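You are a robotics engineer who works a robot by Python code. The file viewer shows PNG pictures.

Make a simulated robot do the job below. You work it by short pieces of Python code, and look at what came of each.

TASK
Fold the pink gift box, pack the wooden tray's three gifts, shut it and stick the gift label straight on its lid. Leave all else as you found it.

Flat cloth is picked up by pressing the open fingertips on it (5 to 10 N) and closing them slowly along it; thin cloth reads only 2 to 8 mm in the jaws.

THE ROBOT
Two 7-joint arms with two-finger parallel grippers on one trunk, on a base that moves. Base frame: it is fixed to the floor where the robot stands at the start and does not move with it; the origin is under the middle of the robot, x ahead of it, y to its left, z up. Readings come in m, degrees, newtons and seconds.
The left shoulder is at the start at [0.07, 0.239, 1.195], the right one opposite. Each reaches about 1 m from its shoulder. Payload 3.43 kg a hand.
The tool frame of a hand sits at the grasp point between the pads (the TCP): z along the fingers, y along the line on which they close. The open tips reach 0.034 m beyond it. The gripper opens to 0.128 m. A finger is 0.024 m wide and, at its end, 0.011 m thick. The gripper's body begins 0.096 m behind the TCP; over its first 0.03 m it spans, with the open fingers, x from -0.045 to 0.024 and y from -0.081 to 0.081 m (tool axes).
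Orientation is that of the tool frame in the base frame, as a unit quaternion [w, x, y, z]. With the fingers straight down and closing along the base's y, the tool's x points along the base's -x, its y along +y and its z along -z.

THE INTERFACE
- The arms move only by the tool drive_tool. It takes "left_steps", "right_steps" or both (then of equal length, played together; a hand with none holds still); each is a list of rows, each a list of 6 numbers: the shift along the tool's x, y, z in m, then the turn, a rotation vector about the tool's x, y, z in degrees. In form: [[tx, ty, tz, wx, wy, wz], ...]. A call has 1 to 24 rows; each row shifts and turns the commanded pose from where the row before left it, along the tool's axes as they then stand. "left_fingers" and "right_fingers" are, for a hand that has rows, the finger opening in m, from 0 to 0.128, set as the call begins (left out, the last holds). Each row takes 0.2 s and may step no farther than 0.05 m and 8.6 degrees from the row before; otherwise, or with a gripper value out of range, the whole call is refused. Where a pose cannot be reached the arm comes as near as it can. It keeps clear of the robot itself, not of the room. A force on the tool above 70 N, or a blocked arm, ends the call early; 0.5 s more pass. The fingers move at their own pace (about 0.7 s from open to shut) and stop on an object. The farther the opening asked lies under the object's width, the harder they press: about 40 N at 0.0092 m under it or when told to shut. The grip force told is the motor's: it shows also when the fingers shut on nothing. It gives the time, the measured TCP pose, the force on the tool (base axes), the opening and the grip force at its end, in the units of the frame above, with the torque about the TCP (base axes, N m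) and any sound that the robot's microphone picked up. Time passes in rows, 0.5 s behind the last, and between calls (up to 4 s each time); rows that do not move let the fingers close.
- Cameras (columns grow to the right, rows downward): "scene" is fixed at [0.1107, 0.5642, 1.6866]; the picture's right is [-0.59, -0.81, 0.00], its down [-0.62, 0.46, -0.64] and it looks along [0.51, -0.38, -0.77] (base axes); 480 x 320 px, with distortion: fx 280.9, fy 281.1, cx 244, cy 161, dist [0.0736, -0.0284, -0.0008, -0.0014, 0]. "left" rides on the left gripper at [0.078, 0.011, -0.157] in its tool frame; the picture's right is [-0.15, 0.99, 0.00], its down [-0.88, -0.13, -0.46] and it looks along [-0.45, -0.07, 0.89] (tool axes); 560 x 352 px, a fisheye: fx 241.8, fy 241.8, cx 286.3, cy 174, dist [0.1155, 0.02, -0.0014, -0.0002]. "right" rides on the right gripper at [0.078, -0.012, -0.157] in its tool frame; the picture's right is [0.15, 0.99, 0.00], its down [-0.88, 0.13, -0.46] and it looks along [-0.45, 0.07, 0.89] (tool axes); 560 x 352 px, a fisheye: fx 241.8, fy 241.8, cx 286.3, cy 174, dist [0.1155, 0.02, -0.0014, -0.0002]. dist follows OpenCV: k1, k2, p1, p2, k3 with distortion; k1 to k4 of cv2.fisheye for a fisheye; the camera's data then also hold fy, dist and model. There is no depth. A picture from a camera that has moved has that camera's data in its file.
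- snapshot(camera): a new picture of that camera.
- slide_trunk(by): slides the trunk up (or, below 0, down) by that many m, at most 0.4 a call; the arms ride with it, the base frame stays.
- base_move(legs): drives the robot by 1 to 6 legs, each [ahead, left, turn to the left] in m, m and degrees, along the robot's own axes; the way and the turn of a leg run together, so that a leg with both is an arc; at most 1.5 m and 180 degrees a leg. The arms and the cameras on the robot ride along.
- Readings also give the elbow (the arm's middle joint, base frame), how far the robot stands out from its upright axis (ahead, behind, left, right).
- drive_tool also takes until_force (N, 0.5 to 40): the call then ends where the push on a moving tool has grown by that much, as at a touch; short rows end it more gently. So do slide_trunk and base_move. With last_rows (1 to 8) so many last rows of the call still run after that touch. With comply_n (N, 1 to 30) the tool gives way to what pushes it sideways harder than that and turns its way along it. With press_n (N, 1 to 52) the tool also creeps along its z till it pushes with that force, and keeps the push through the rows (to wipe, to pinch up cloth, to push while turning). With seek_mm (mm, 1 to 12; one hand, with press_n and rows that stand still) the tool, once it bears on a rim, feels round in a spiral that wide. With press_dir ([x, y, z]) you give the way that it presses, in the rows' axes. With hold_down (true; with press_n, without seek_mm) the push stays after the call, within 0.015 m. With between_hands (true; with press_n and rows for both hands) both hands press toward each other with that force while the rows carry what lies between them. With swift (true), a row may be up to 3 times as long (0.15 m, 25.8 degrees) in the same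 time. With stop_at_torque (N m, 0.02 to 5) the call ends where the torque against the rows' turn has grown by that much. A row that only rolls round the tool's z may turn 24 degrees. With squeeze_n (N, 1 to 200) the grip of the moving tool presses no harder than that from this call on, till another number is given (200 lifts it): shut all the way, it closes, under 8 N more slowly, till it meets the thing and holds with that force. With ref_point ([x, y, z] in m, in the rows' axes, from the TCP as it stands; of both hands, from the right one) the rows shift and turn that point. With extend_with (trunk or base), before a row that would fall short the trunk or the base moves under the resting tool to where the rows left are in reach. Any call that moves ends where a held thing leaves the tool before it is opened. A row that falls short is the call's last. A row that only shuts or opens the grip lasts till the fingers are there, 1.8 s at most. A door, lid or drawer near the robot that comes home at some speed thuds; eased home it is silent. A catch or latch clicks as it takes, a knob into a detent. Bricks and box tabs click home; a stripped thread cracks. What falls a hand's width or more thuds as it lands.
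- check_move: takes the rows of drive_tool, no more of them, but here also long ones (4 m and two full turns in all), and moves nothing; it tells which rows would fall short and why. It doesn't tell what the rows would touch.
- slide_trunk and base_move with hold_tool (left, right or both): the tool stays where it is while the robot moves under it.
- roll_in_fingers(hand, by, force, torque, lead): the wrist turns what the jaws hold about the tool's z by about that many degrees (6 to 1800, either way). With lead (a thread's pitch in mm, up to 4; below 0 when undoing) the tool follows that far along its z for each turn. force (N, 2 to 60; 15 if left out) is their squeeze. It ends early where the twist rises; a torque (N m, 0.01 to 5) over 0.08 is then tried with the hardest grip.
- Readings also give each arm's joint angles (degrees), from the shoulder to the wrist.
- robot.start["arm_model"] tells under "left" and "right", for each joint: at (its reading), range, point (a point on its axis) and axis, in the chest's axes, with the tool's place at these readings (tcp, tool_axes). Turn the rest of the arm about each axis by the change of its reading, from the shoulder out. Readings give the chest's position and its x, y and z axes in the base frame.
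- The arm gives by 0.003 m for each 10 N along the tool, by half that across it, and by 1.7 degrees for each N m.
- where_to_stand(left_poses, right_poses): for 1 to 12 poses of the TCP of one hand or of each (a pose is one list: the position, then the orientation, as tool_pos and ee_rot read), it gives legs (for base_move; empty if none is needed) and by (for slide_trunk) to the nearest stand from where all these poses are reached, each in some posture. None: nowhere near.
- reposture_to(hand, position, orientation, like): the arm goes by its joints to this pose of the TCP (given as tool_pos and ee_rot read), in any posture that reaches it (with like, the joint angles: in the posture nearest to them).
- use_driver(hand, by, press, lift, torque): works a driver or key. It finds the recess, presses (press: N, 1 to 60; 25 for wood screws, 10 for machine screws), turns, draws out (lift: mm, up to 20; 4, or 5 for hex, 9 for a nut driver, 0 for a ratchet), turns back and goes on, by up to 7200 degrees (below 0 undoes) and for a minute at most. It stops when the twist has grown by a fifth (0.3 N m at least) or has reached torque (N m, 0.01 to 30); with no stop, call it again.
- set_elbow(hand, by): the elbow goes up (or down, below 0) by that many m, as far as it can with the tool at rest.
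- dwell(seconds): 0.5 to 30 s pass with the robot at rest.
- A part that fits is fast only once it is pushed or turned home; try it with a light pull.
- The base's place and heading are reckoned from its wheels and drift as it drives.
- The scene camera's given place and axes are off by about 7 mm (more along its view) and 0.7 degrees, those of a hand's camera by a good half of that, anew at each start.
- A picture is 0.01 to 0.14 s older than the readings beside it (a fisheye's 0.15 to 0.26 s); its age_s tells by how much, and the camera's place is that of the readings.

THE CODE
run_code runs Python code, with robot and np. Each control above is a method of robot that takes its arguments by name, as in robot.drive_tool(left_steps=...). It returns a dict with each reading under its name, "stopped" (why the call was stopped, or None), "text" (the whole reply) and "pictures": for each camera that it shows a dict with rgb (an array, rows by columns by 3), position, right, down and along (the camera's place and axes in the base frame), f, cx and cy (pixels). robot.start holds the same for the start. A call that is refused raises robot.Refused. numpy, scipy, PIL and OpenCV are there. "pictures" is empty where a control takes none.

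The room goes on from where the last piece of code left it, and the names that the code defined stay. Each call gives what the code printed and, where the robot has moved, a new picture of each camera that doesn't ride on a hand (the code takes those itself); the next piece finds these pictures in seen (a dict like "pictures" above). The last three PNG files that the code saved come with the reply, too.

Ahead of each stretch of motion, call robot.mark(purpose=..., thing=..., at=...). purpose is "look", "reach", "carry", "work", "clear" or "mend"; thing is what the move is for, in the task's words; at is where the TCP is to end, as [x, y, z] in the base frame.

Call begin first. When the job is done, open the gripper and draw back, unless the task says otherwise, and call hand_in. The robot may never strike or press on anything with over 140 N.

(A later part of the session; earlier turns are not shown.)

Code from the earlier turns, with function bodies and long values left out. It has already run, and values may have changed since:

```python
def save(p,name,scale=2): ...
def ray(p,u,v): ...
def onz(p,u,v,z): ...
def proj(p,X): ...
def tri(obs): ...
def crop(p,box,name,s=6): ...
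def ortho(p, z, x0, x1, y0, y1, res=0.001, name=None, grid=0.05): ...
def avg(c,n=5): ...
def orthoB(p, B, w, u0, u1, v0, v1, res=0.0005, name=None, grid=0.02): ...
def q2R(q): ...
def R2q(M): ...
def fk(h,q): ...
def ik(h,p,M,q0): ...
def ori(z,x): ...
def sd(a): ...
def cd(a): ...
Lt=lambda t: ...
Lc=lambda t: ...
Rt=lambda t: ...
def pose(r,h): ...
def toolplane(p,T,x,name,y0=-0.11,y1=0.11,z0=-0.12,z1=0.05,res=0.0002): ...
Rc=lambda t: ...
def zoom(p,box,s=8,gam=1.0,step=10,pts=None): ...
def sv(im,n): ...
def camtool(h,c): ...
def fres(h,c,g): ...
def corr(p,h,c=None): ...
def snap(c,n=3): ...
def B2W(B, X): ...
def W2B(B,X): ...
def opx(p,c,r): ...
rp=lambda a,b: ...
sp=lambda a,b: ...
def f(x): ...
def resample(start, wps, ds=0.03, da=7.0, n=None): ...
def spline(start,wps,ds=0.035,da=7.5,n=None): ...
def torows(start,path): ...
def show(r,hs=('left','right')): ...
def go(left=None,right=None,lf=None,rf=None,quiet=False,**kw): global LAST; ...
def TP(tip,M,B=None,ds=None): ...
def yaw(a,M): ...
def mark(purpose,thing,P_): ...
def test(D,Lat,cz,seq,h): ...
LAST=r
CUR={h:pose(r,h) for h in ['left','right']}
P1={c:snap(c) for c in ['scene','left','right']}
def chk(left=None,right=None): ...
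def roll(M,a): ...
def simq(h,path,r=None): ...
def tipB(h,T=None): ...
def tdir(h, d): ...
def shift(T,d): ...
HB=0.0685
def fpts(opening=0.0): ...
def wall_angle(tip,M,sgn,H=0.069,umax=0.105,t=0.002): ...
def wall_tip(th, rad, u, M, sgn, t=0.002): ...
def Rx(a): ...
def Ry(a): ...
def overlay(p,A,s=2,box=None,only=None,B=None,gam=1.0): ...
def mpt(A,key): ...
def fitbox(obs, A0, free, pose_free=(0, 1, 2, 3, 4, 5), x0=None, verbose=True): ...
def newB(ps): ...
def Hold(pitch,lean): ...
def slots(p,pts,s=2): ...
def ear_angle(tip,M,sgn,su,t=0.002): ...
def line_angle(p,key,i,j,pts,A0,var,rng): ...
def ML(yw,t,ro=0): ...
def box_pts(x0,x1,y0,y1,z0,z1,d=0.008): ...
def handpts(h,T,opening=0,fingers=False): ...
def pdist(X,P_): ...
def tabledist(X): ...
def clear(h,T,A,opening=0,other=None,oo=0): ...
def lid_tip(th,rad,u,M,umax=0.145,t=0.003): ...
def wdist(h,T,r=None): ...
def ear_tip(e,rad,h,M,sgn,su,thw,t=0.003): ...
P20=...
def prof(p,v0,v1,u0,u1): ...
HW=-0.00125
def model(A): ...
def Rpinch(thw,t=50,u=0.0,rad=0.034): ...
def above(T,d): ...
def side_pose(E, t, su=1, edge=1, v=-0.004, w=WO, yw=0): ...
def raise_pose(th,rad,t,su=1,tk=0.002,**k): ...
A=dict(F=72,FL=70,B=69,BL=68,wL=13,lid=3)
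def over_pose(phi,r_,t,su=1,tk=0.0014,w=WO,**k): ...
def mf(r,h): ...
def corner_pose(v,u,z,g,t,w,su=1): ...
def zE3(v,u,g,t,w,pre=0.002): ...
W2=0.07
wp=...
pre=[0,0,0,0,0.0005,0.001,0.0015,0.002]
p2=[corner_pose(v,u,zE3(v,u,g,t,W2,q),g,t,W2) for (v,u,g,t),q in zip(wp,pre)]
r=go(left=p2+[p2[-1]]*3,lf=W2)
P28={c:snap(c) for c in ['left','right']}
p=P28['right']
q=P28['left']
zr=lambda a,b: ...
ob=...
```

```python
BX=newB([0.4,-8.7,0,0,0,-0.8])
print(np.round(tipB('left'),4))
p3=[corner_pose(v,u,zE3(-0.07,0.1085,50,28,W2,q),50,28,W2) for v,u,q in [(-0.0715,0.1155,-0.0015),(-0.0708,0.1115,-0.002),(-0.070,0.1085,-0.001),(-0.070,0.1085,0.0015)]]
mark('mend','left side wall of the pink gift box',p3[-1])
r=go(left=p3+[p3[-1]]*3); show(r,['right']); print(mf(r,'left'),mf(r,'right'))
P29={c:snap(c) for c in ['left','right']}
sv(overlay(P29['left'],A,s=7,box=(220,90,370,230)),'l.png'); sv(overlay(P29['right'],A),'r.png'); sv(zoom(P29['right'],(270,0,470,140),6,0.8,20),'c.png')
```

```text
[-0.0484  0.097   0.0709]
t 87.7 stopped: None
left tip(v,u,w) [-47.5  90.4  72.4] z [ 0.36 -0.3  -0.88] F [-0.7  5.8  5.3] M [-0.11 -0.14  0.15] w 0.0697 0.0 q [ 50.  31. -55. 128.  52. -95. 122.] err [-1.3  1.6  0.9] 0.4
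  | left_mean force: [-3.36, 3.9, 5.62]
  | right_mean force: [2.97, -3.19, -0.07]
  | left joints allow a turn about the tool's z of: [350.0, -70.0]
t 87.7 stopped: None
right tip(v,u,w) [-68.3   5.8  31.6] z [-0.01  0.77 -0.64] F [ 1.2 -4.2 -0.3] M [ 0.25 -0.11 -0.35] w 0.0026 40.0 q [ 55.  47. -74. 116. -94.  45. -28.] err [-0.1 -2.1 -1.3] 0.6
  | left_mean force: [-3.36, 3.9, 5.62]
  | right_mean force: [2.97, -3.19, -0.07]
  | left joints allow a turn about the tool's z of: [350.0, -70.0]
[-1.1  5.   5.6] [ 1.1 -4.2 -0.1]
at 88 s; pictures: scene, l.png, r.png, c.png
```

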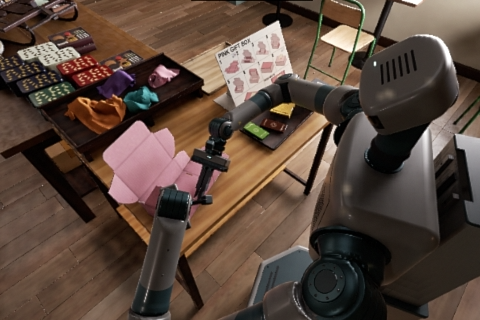

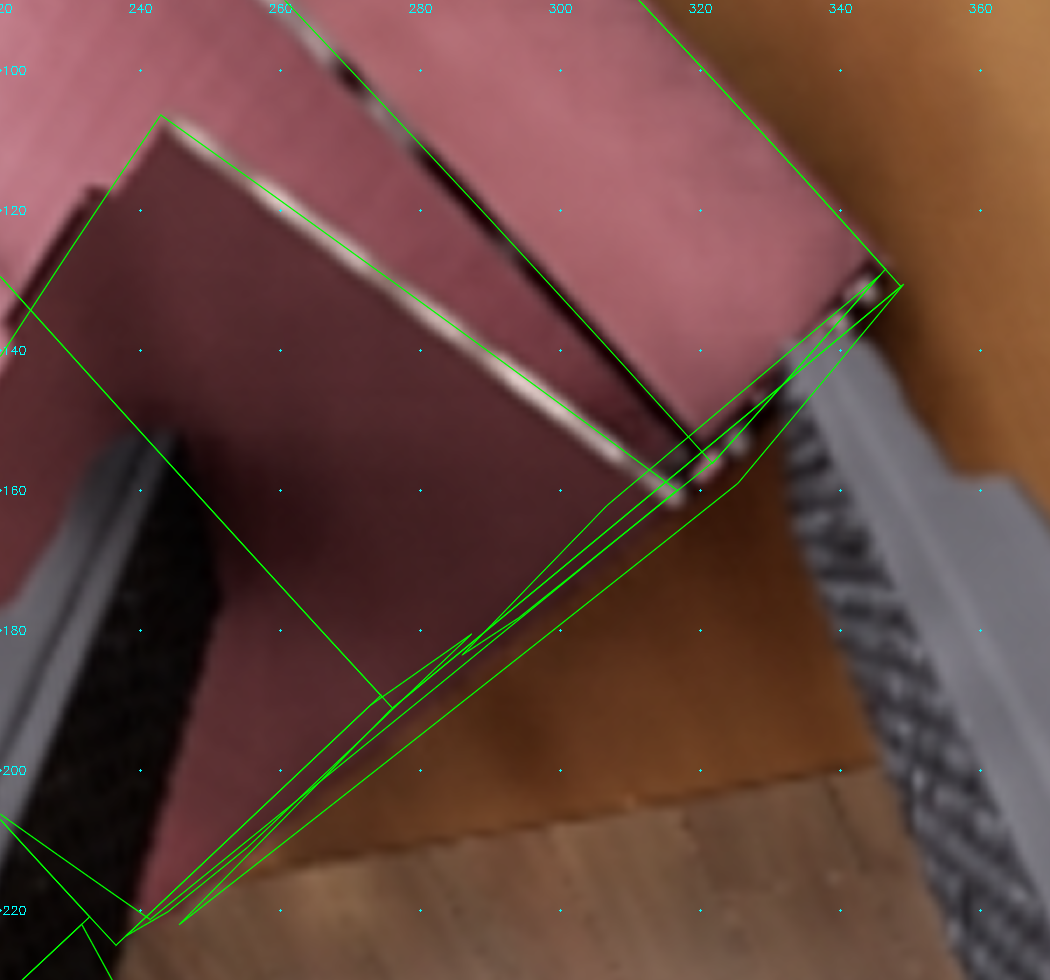

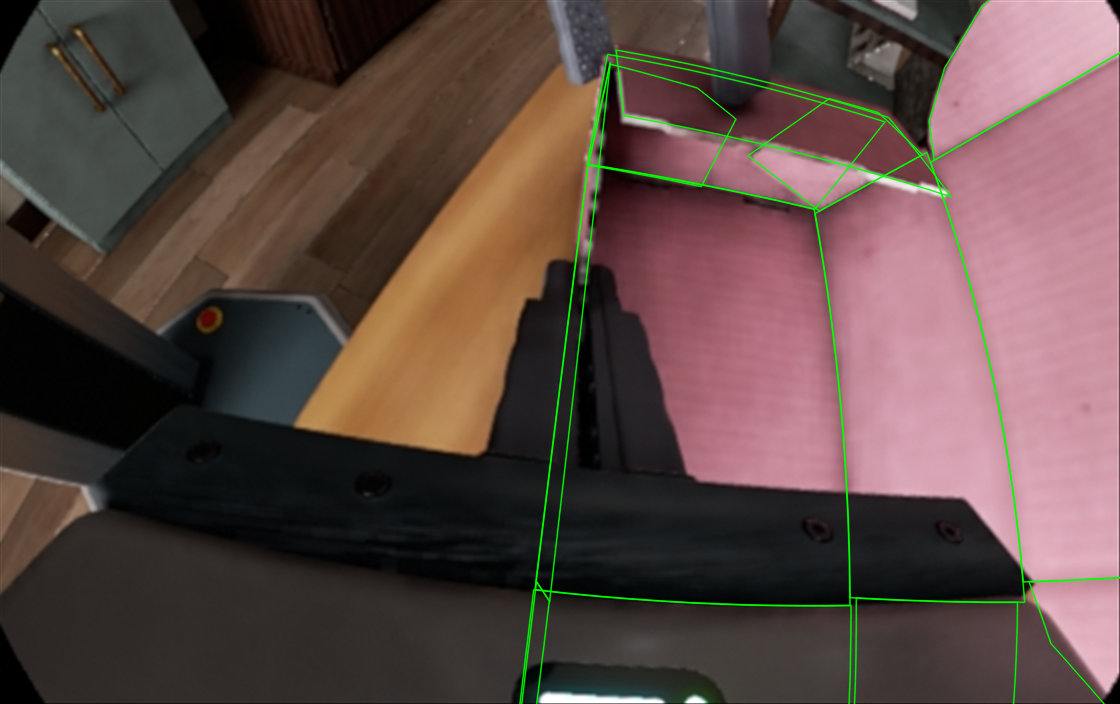

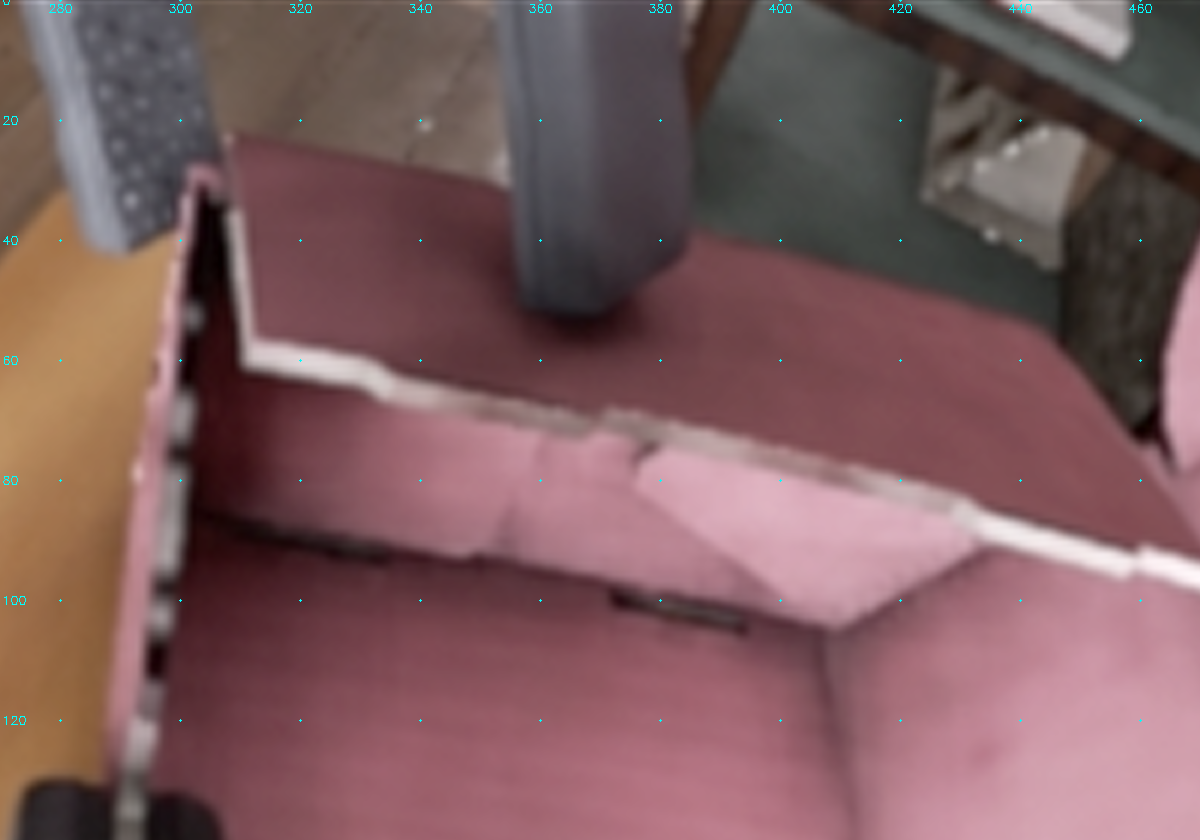

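```python
W2=0.062
mark('clear','front wall of the pink gift box',CUR['right'])
Tl=shift(CUR['left'],[0.0004,-0.0004,0.0008])
r=go([Tl]*3,[CUR['right']]*3,lf=W2,rf=0.03); print(mf(r,'left'),mf(r,'right'))
P30={c:snap(c) for c in ['left','right']}
sv(overlay(P30['left'],A,s=7,box=(220,90,370,230)),'l.png'); sv(overlay(P30['right'],A),'r.png'); sv(zoom(P30['right'],(270,0,470,140),6,0.8,20),'c.png')
```

```text
t 88.7 stopped: None
left tip(v,u,w) [-45.3  89.2  71.7] z [ 0.36 -0.3  -0.88] F [-0.6  1.8  4.6] M [-0.1  -0.12  0.05] w 0.0624 3.5 q [ 51.  31. -55. 128.  52. -95. 122.] err [ 0.7  0.8 -0.5] 0.2
right tip(v,u,w) [-68.8   7.9  31.6] z [-0.02  0.77 -0.64] F [-0.3 -0.3  0.1] M [-0.01  0.   -0.01] w 0.0295 0.2 q [ 55.  46. -74. 116. -93.  45. -29.] err [-0.3  0.1 -1.2] 0.2
  | left_mean force: [-1.26, 1.38, 4.75]
  | right_mean force: [0.15, -0.22, 0.12]
  | left joints allow a turn about the tool's z of: [350.0, -70.0]
  | right joints allow a turn about the tool's z of: [200.0, -140.0]
[-0.4  1.8  4.7] [ 0.  -0.3  0.1]
at 89 s; pictures: scene, l.png, r.png, c.png
```

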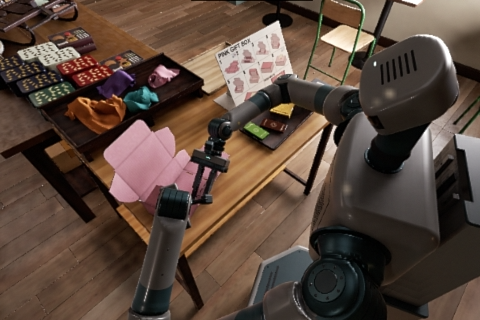

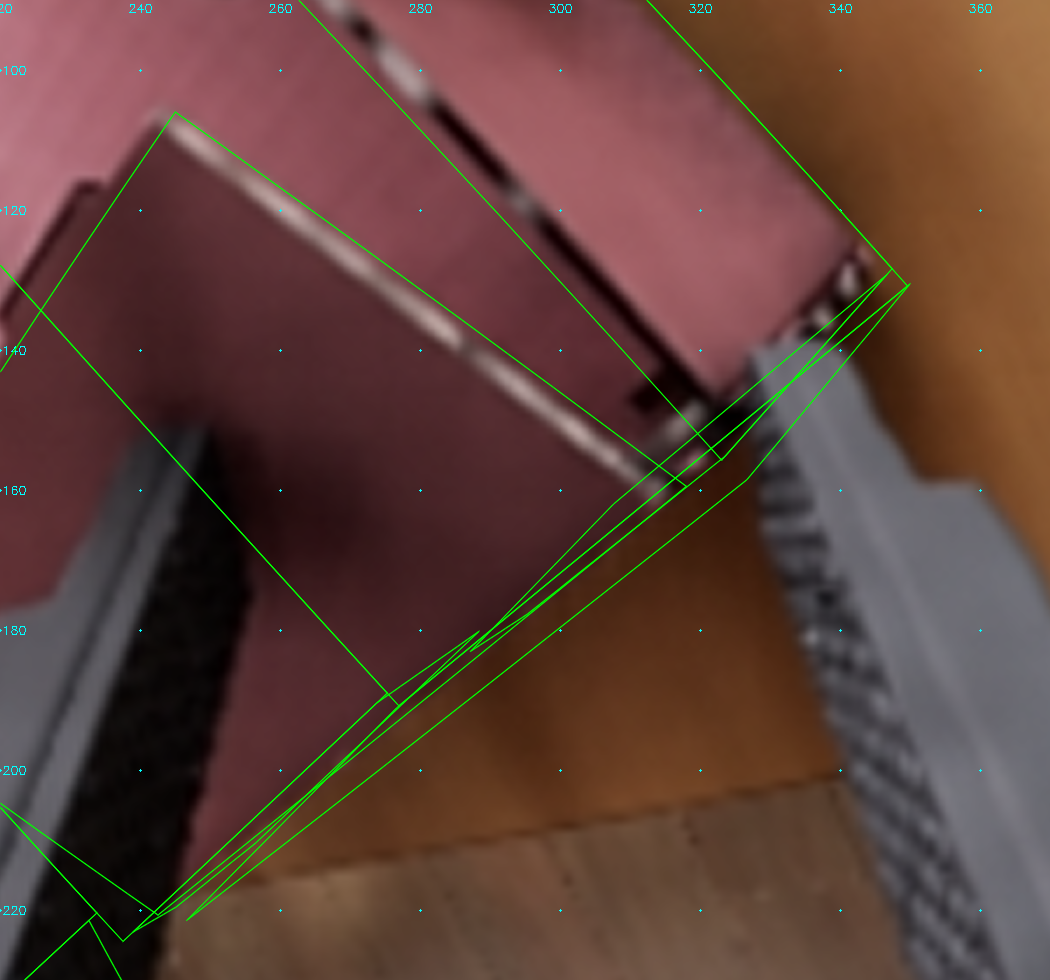

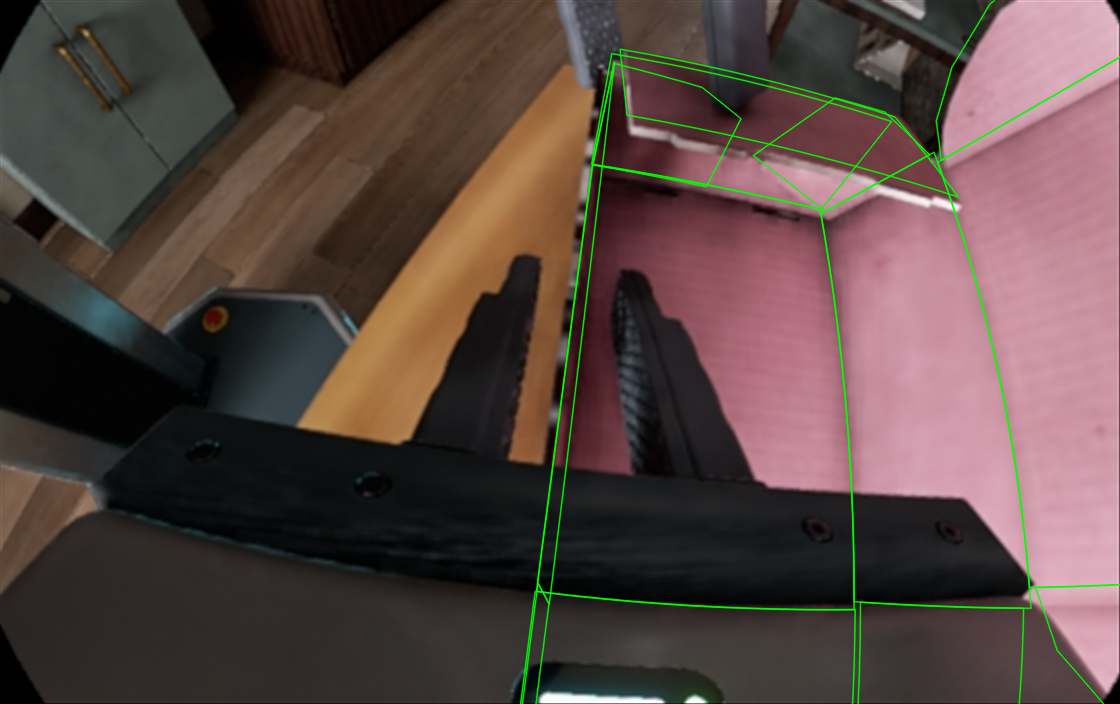

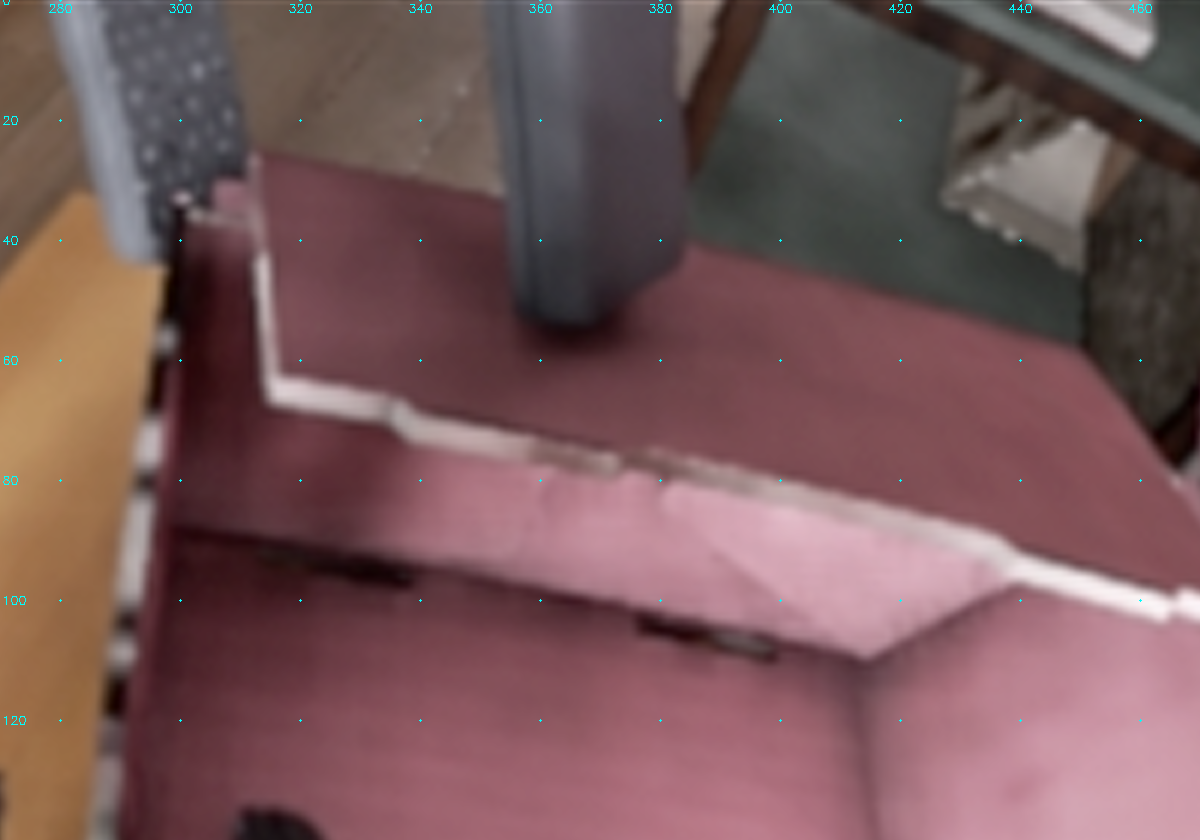

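```python
p=P30['right']; q=P30['left']
ob=[(p,(-.0225,.100,0),*zr(412,582)),(p,(.0225,.100,0),*zr(639,623)),(p,(.0505,.100,0),*zr(777,654)),(p,(.0672,.1023,0),*zr(865,660)),(p,(-0.0697,0.1058,0.0693),*zr(218,182)),
    (q,(-0.0697,0.1083,-0.001),220+870/7,90+262/7),(p,('B',2),938/2,165/2),(p,('B',3),1030/2,590/2),(p,('lid',1),946/2,170/2)]
ps,A2=fitbox(ob[:6],A,[],pose_free=(0,1,5))
BX=newB(ps)
sv(overlay(P30['left'],A),'l.png'); sv(overlay(P30['right'],A),'r.png')
def Bpinch(thw,t=60,u=-0.075,rad=0.036):
    M=Ry(90-thw)@Rc(t); return TP(np.array([HB,u,HW])+rad*np.array([cd(thw),0,sd(thw)]),M)
CUR['right']=pose(LAST,'right')
pr=spline(CUR['right'],[TP([-0.068,-0.02,0.075],Rc(50)),TP([-0.05,-0.07,0.105],Ry(3)@Rc(52)),TP([0.03,-0.16,0.095],Ry(14)@Rc(57)),Bpinch(64,u=-0.195,rad=0.062)],ds=0.035)
pr2=spline(pr[-1],[Bpinch(64,u=-0.14,rad=0.043),Bpinch(64)],ds=0.025)
A.update(F=86)
for p in pr+pr2: print(np.round(tipB('right',p),3),clear('right',p,A,0.03,CUR['left'],W2))
chk(None,pr+pr2); simq('right',pr+pr2+[Bpinch(90)])
```

```text
pose [ 3.7 -5.4  0.   0.   0.   0.9] {} res [-0.   0.1  0.7  0.4  0.1 -0.2 -2.1  0.   0.3  1.4  1.3  0.2]
[-0.071 -0.005  0.06 ] body: FR 44 F 50 BR 106 | fing: F 12 iL 42 FR 47 | hands 64
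[-0.066 -0.028  0.082] body: FR 67 F 81 wR 111 | fing: F 9 FR 48 iL 57 | hands 82
[-0.057 -0.056  0.101] body: FR 93 wR 111 F 114 | fing: F 24 FR 45 iL 86 | hands 110
[-0.043 -0.081  0.105] body: wR 105 FR 107 BR 120 | fing: F 30 FR 34 base 94 | hands 136
[-0.024 -0.108  0.104] body: wR 94 BR 119 FR 121 | fing: FR 38 F 38 oR 92 | hands 164
[-0.002 -0.134  0.101] body: wR 90 BR 126 iR 127 | fing: FR 53 F 64 BR 80 | hands 189
[ 0.022 -0.155  0.097] body: wR 96 table 115 iR 125 | fing: BR 57 wR 62 FR 75 | hands 212
[ 0.047 -0.17   0.089] body: table 100 wR 108 iR 123 | fing: BR 35 wR 42 B 70 | hands 230
[ 0.071 -0.183  0.074] body: table 76 iR 120 wR 123 | fing: BR 22 wR 40 table 57 | hands 250
[ 0.096 -0.195  0.054] body: table 48 iR 118 wR 137 | fing: BR 32 table 36 iR 54 | hands 271
[ 0.091 -0.172  0.046] body: table 39 iR 97 wR 114 | fing: BR 15 table 27 oR 44 | hands 249
[ 0.088 -0.148  0.039] body: table 32 iR 79 wR 91 | fing: BR 14 table 21 wR 36 | hands 227
[ 0.086 -0.124  0.035] body: table 29 wR 67 iR 69 | fing: BR 14 table 17 B 20 | hands 206
[ 0.085 -0.1    0.032] body: table 26 wR 42 BR 63 | fing: table 14 BR 14 B 14 | hands 185
[ 0.084 -0.075  0.031] body: wR 18 table 25 BR 41 | fing: table 13 BR 14 B 14 | hands 165
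every row is in reach
2 [ 58.  55. -68. 115. -77.  51. -39.] 0.0 elb [-0.24 -0.54  0.26]
5 [ 56.  56. -62.  97. -58.  64. -56.] 0.0 elb [-0.25 -0.55  0.26]
8 [ 59.  46. -61.  66. -50.  82. -65.] 0.0 elb [-0.2  -0.5   0.24]
11 [ 59.  39. -63.  56. -50.  84. -66.] 0.0 elb [-0.18 -0.45  0.22]
14 [ 58.  35. -64.  61. -52.  77. -62.] 0.0 elb [-0.17 -0.43  0.21]
15 [ 51.  44. -60.  83. -62.  58. -72.] 0.0 elb [-0.22 -0.49  0.2 ]
at 89 s; pictures: scene, l.png, r.png
```

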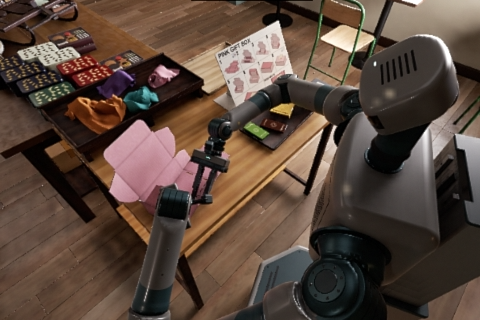

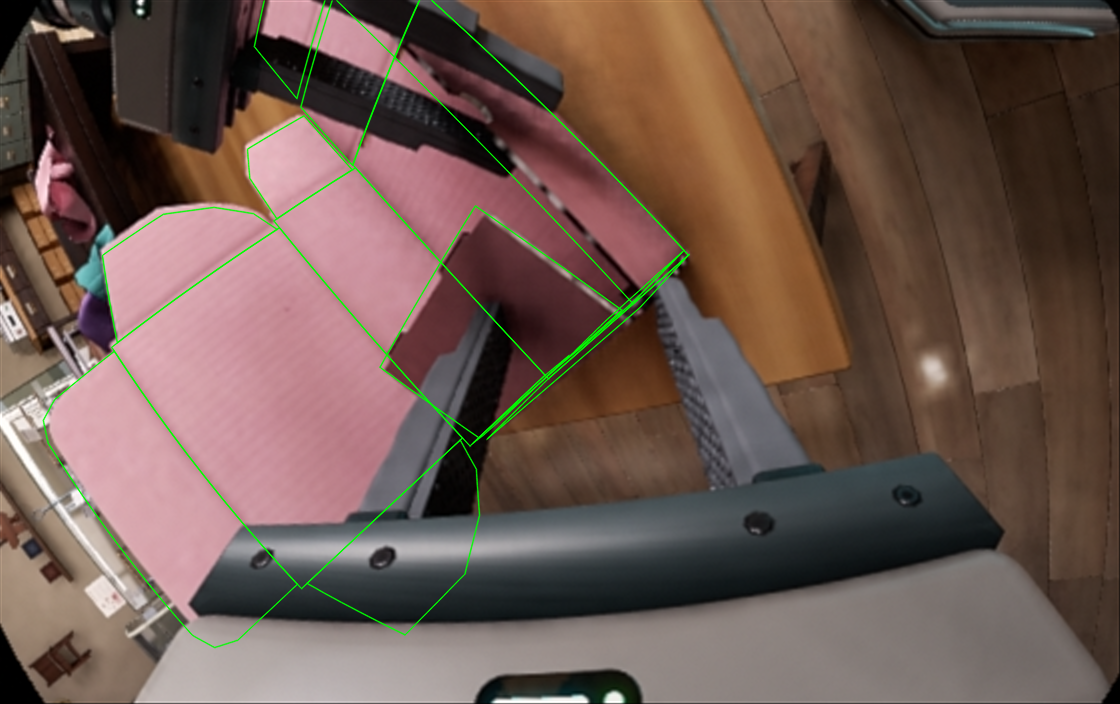

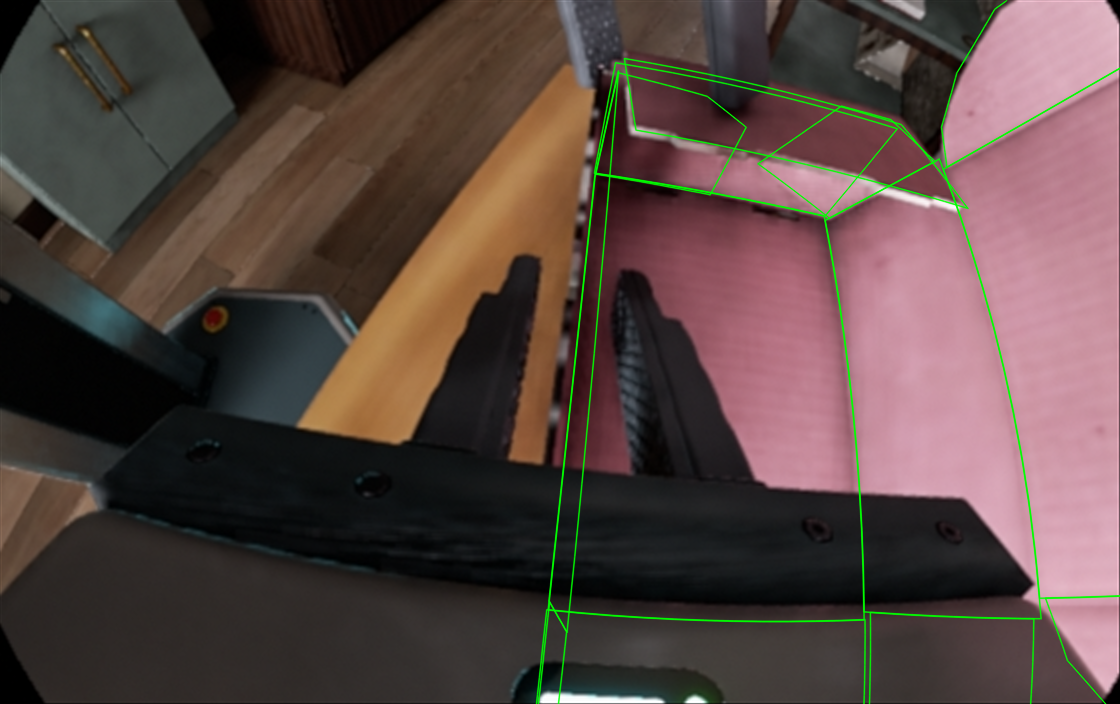

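```python
sv(zoom(P1['scene'],(150,10,330,150),6,0.8,10),'a.png'); sv(zoom(P20['left'],(50,30,200,200),6,0.9,10),'b.png')
```

```text
at 89 s; pictures: a.png, b.png
```

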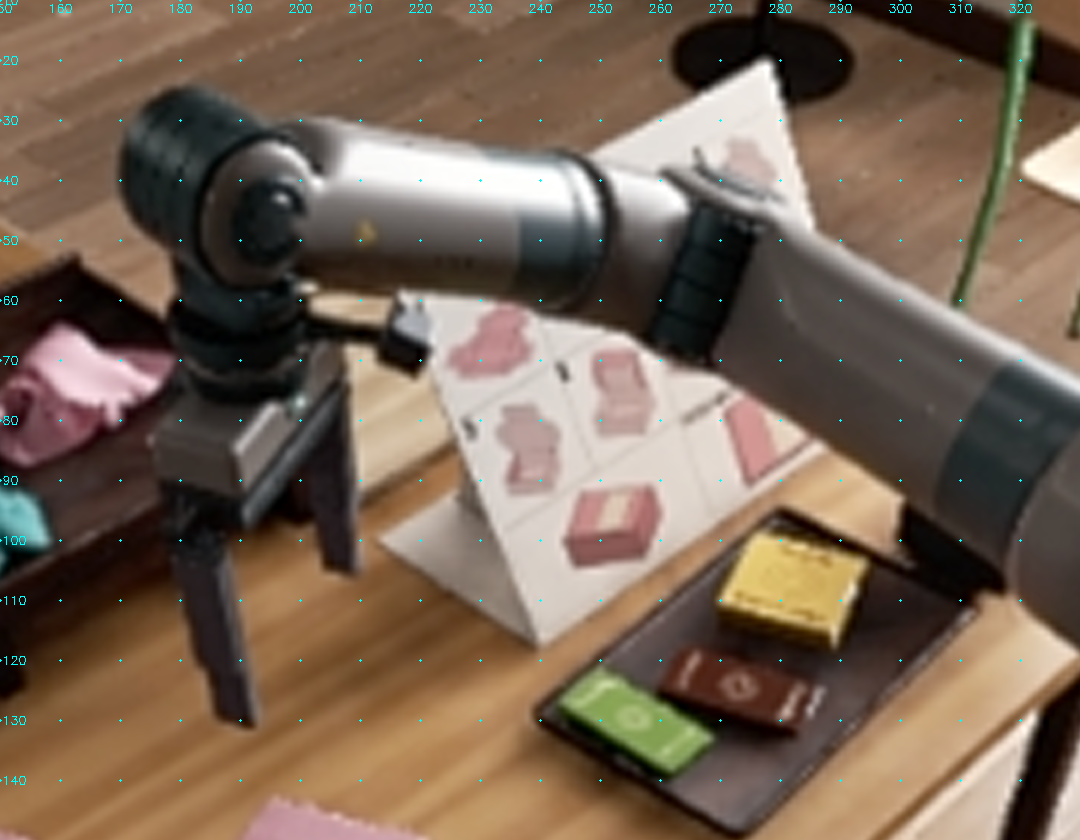

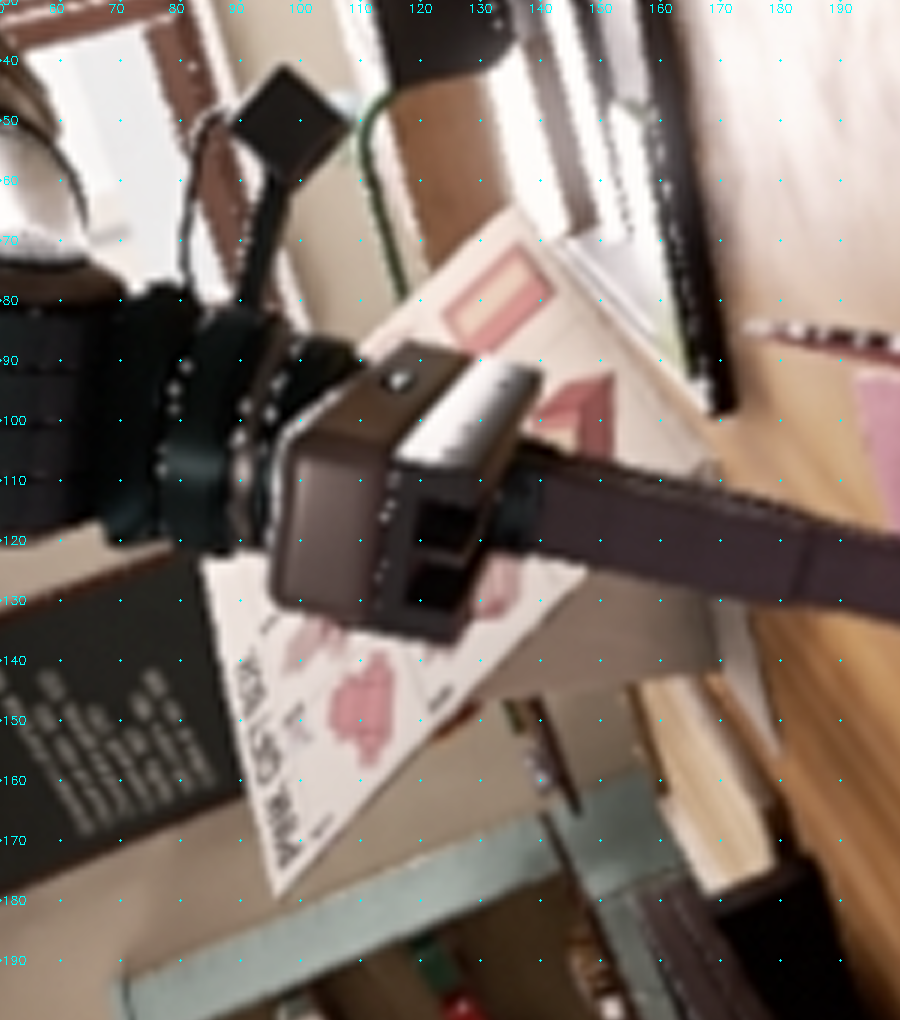

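```python
import inspect
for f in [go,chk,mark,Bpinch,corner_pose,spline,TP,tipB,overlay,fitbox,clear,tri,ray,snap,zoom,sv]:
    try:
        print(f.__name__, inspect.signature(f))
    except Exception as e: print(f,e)
print(A)
print(BX)
P31={c:snap(c) for c in ['scene','left','right']}
sv(zoom(P31['scene'],(0,0,480,320),2.5),'a.png')
sv(zoom(P31['left'],(0,0,560,352),2),'b.png')
sv(zoom(P31['right'],(0,0,560,352),2),'c.png')
```

```text
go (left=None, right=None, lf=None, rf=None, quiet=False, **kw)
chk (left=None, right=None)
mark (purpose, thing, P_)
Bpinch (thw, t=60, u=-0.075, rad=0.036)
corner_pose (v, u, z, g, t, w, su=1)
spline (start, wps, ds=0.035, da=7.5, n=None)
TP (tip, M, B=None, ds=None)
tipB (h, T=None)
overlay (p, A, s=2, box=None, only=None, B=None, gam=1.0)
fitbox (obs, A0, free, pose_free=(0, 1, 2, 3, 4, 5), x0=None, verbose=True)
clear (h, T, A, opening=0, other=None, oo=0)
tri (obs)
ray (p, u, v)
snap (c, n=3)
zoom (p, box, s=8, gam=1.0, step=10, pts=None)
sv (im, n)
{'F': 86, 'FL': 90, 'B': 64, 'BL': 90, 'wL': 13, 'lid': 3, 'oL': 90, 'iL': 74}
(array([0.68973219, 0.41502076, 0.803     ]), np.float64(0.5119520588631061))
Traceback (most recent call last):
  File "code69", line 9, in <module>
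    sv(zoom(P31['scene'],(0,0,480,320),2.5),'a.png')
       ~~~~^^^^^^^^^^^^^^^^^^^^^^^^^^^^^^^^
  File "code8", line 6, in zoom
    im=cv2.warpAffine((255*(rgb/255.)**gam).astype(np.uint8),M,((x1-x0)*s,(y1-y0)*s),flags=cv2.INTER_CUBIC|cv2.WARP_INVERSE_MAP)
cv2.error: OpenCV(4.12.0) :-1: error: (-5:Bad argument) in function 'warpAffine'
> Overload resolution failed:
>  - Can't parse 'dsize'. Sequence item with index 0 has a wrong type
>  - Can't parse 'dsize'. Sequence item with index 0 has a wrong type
at 89 s; pictures: none, as the robot has not moved
```

```python
sv(zoom(P31['scene'],(0,0,480,320),3,step=20),'a.png')
sv(zoom(P31['left'],(0,0,560,352),2,step=40),'b.png')
sv(zoom(P31['right'],(0,0,560,352),2,step=40),'c.png')
print(tipB('left'),tipB('right'))
```

```text
[-0.04823307  0.0943791   0.07225843] [-0.07232792  0.01437325  0.03159171]
at 89 s; pictures: a.png, b.png, c.png
```

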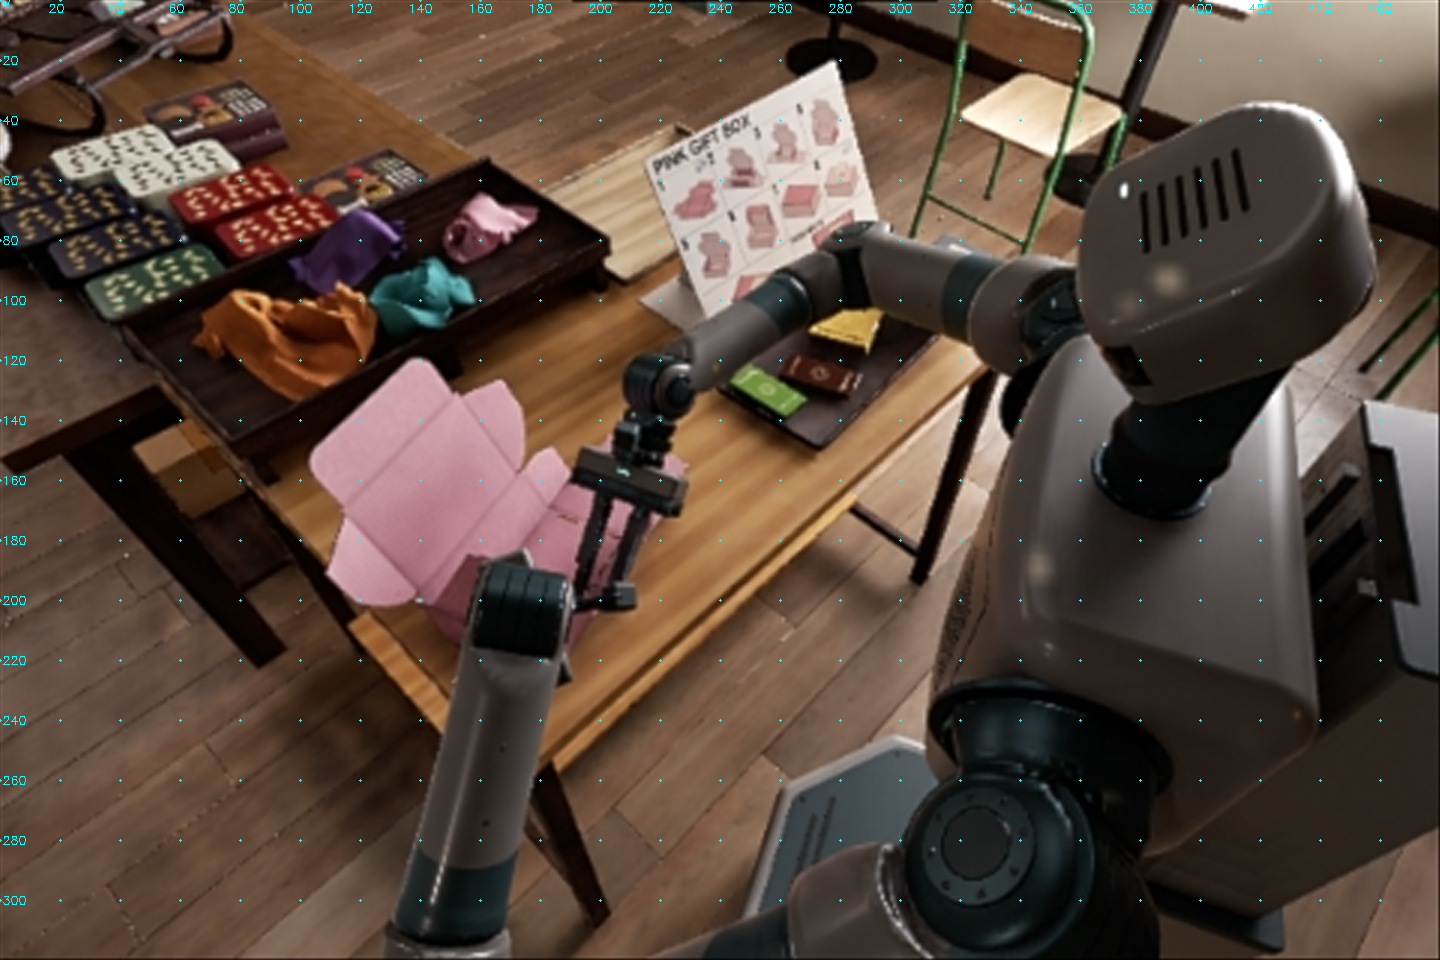

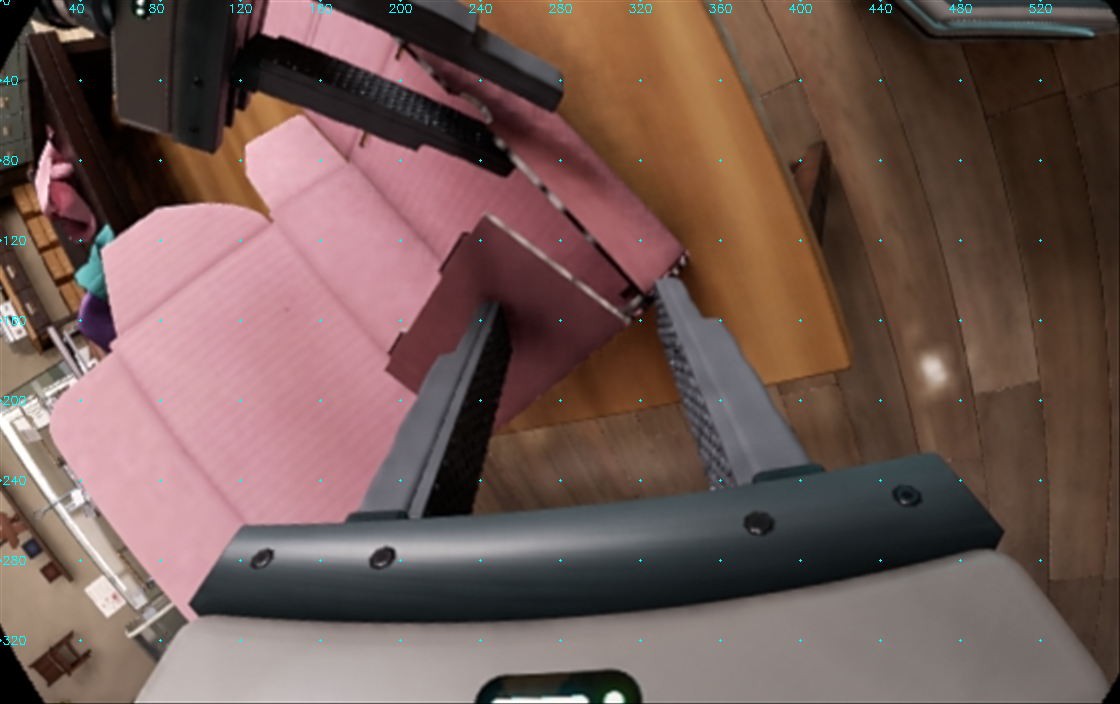

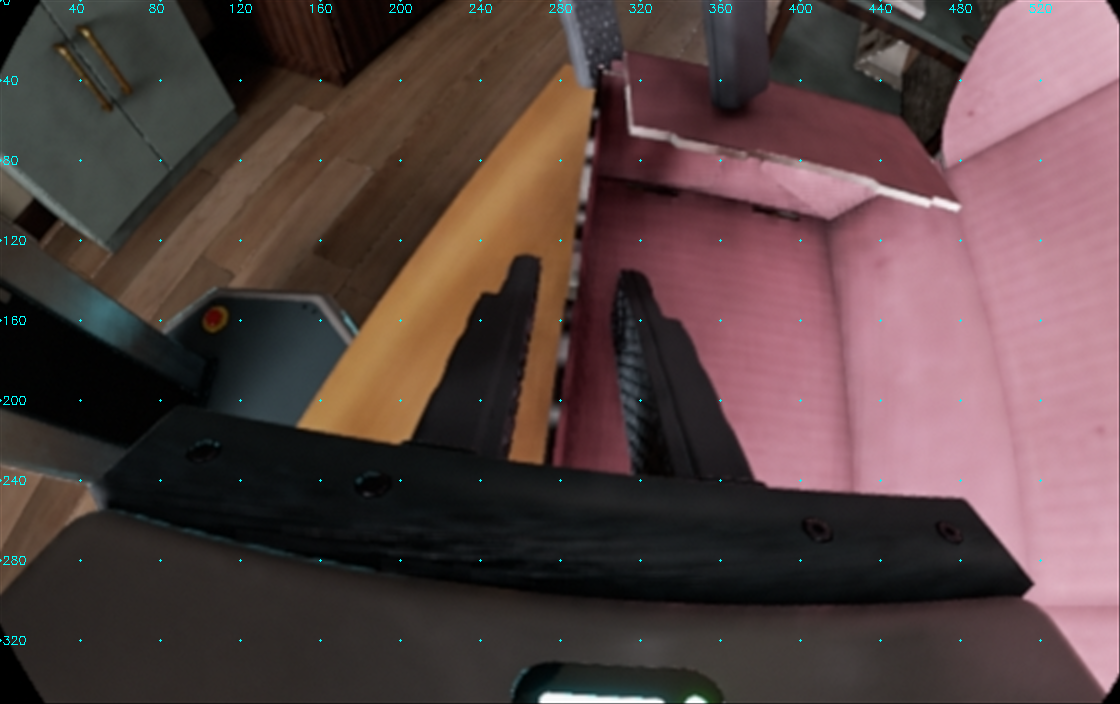

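```python
import dis
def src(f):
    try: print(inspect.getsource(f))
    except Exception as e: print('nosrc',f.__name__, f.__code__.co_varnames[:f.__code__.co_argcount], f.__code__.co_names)
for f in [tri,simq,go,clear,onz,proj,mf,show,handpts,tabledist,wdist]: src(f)
```

```text
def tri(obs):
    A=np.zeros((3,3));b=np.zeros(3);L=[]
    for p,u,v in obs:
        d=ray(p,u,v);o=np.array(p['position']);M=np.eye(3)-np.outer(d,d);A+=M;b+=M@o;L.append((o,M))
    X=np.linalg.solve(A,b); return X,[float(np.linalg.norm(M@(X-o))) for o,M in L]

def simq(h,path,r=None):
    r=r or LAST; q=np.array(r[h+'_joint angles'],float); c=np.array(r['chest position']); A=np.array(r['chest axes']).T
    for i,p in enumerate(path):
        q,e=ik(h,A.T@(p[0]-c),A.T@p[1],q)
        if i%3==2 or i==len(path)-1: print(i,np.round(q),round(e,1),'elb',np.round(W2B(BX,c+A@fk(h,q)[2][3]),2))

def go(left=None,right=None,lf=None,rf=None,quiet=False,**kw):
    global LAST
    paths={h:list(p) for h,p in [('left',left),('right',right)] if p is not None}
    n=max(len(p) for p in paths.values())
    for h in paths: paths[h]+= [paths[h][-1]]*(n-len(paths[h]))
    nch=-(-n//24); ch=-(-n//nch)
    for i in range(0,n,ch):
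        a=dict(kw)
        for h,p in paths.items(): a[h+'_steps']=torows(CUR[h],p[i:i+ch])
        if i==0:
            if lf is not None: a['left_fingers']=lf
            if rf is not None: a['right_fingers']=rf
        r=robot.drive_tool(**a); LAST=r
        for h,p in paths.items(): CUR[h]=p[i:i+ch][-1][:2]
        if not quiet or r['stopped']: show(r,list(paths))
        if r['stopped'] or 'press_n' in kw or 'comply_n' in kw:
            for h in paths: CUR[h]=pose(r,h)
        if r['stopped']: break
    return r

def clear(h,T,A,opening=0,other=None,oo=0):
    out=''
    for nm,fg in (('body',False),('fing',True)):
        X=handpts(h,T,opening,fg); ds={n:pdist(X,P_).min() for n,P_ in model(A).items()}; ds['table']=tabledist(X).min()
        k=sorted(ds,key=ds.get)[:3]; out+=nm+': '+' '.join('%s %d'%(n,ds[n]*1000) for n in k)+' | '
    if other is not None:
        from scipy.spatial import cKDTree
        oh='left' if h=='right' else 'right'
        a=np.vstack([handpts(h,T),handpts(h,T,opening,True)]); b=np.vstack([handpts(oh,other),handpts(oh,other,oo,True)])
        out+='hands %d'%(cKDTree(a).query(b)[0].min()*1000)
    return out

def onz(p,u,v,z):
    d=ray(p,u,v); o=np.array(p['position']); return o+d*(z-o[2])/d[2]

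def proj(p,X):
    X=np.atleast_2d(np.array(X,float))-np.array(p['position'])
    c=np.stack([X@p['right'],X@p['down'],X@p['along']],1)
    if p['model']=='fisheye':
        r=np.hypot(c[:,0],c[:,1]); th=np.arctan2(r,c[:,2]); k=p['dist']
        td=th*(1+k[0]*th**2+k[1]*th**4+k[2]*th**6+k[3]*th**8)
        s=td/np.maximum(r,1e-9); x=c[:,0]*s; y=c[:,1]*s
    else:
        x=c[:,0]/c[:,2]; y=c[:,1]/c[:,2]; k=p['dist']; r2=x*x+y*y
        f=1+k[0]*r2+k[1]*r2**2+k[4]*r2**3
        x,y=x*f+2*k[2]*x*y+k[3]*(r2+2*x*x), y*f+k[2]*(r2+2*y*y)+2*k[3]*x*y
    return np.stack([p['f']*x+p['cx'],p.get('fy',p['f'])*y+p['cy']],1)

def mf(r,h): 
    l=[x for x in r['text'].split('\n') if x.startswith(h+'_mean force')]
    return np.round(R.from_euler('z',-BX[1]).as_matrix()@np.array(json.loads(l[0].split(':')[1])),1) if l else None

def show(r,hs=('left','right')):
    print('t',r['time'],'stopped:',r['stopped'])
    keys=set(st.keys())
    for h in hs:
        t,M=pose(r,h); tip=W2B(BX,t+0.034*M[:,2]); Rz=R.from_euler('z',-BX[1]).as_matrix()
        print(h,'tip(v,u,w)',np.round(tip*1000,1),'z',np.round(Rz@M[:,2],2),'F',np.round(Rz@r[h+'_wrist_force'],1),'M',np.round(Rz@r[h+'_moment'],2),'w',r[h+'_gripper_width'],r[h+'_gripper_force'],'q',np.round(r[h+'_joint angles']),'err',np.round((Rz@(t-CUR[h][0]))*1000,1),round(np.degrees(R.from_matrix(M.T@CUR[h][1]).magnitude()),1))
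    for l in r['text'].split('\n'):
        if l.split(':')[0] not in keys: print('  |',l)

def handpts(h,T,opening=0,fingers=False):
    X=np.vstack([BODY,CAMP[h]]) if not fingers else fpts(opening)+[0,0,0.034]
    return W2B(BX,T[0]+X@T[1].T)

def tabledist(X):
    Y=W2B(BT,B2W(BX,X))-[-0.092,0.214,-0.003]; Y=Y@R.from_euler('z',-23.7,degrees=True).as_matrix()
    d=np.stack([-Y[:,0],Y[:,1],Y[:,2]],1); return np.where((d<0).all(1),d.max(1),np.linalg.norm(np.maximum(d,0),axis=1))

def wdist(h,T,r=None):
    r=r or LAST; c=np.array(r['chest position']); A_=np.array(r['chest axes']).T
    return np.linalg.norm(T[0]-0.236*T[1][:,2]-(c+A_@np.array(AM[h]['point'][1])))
at 89 s; pictures: none, as the robot has not moved
```

```python
print('TL',tri([(P31['scene'],215.5,54),(P20['left'],96.5,179.5)]))
print('foot',tri([(P31['scene'],213.5,100),(P20['left'],180,157)]))
print('BL',tri([(P1['scene'],240,118),(P1['right'],128,54)]), onz(P1['scene'],240,118,0.8005))
print(onz(P31['scene'],213.5,100,0.8005))
print(len(pr),len(pr2))
for p in pr+pr2: print(np.round(tipB('right',p)*1000), np.round(p[0]-0.236*p[1][:,2],3))
simq('right',pr+pr2)
```

```text
TL (array([1.05021488, 0.01556727, 1.06242412]), [0.0008144222859759182, 0.0008144222859757937])
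foot (array([1.08798258, 0.02243678, 0.80512334]), [0.0012423681991229594, 0.0012423681991227576])
BL (array([ 0.91940148, -0.0166306 ,  0.78962255]), [0.0017863110480777977, 0.0017863110480779466]) [ 0.90985598 -0.01150302  0.8005    ]
[1.09185243 0.01890453 0.8005    ]
10 5
[-71.  -5.  60.] [0.733 0.196 1.036]
[-66. -28.  82.] [0.749 0.178 1.057]
[-57. -56. 101.] [0.776 0.157 1.072]
[-43. -81. 105.] [0.808 0.142 1.072]
[ -24. -108.  104.] [0.846 0.128 1.065]
[  -2. -134.  101.] [0.886 0.117 1.055]
[  22. -155.   97.] [0.925 0.111 1.044]
[  47. -170.   89.] [0.962 0.112 1.03 ]
[  71. -183.   74.] [0.999 0.114 1.007]
[  96. -195.   54.] [1.035 0.117 0.979]
[  91. -172.   46.] [1.02  0.135 0.97 ]
[  88. -148.   39.] [1.006 0.154 0.963]
[  86. -124.   35.] [0.992 0.174 0.959]
[  85. -100.   32.] [0.979 0.194 0.957]
[ 84. -75.  31.] [0.966 0.216 0.955]
2 [ 58.  55. -68. 115. -77.  51. -39.] 0.0 elb [-0.24 -0.54  0.26]
5 [ 56.  56. -62.  97. -58.  64. -56.] 0.0 elb [-0.25 -0.55  0.26]
8 [ 59.  46. -61.  66. -50.  82. -65.] 0.0 elb [-0.2  -0.5   0.24]
11 [ 59.  39. -63.  56. -50.  84. -66.] 0.0 elb [-0.18 -0.45  0.22]
14 [ 58.  35. -64.  61. -52.  77. -62.] 0.0 elb [-0.17 -0.43  0.21]
at 89 s; pictures: none, as the robot has not moved
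```

```python
mark('reach','pink gift box: back wall',Bpinch(64))
r=go(right=pr,rf=0.03)
P32={c:snap(c) for c in ['scene','left','right']}
sv(overlay(P32['right'],A,2),'a.png')
sv(overlay(P32['left'],A,2),'b.png')
print(r['right_elbow'] if 'right_elbow' in r else [k for k in r])
```

```text
t 91.7 stopped: None
right tip(v,u,w) [  94.9 -194.7   55.2] z [-0.22  0.86 -0.45] F [ 1.1 -0.3  0.4] M [ 0.02 -0.05 -0.01] w 0.0295 0.1 q [ 60.  41. -62.  54. -48.  88. -68.] err [-0.8  0.4  0.8] 0.3
  | right joints allow a turn about the tool's z of: [260.0, -110.0]
[0.765, -0.0837, 1.0386]
at 92 s; pictures: scene, a.png, b.png
```

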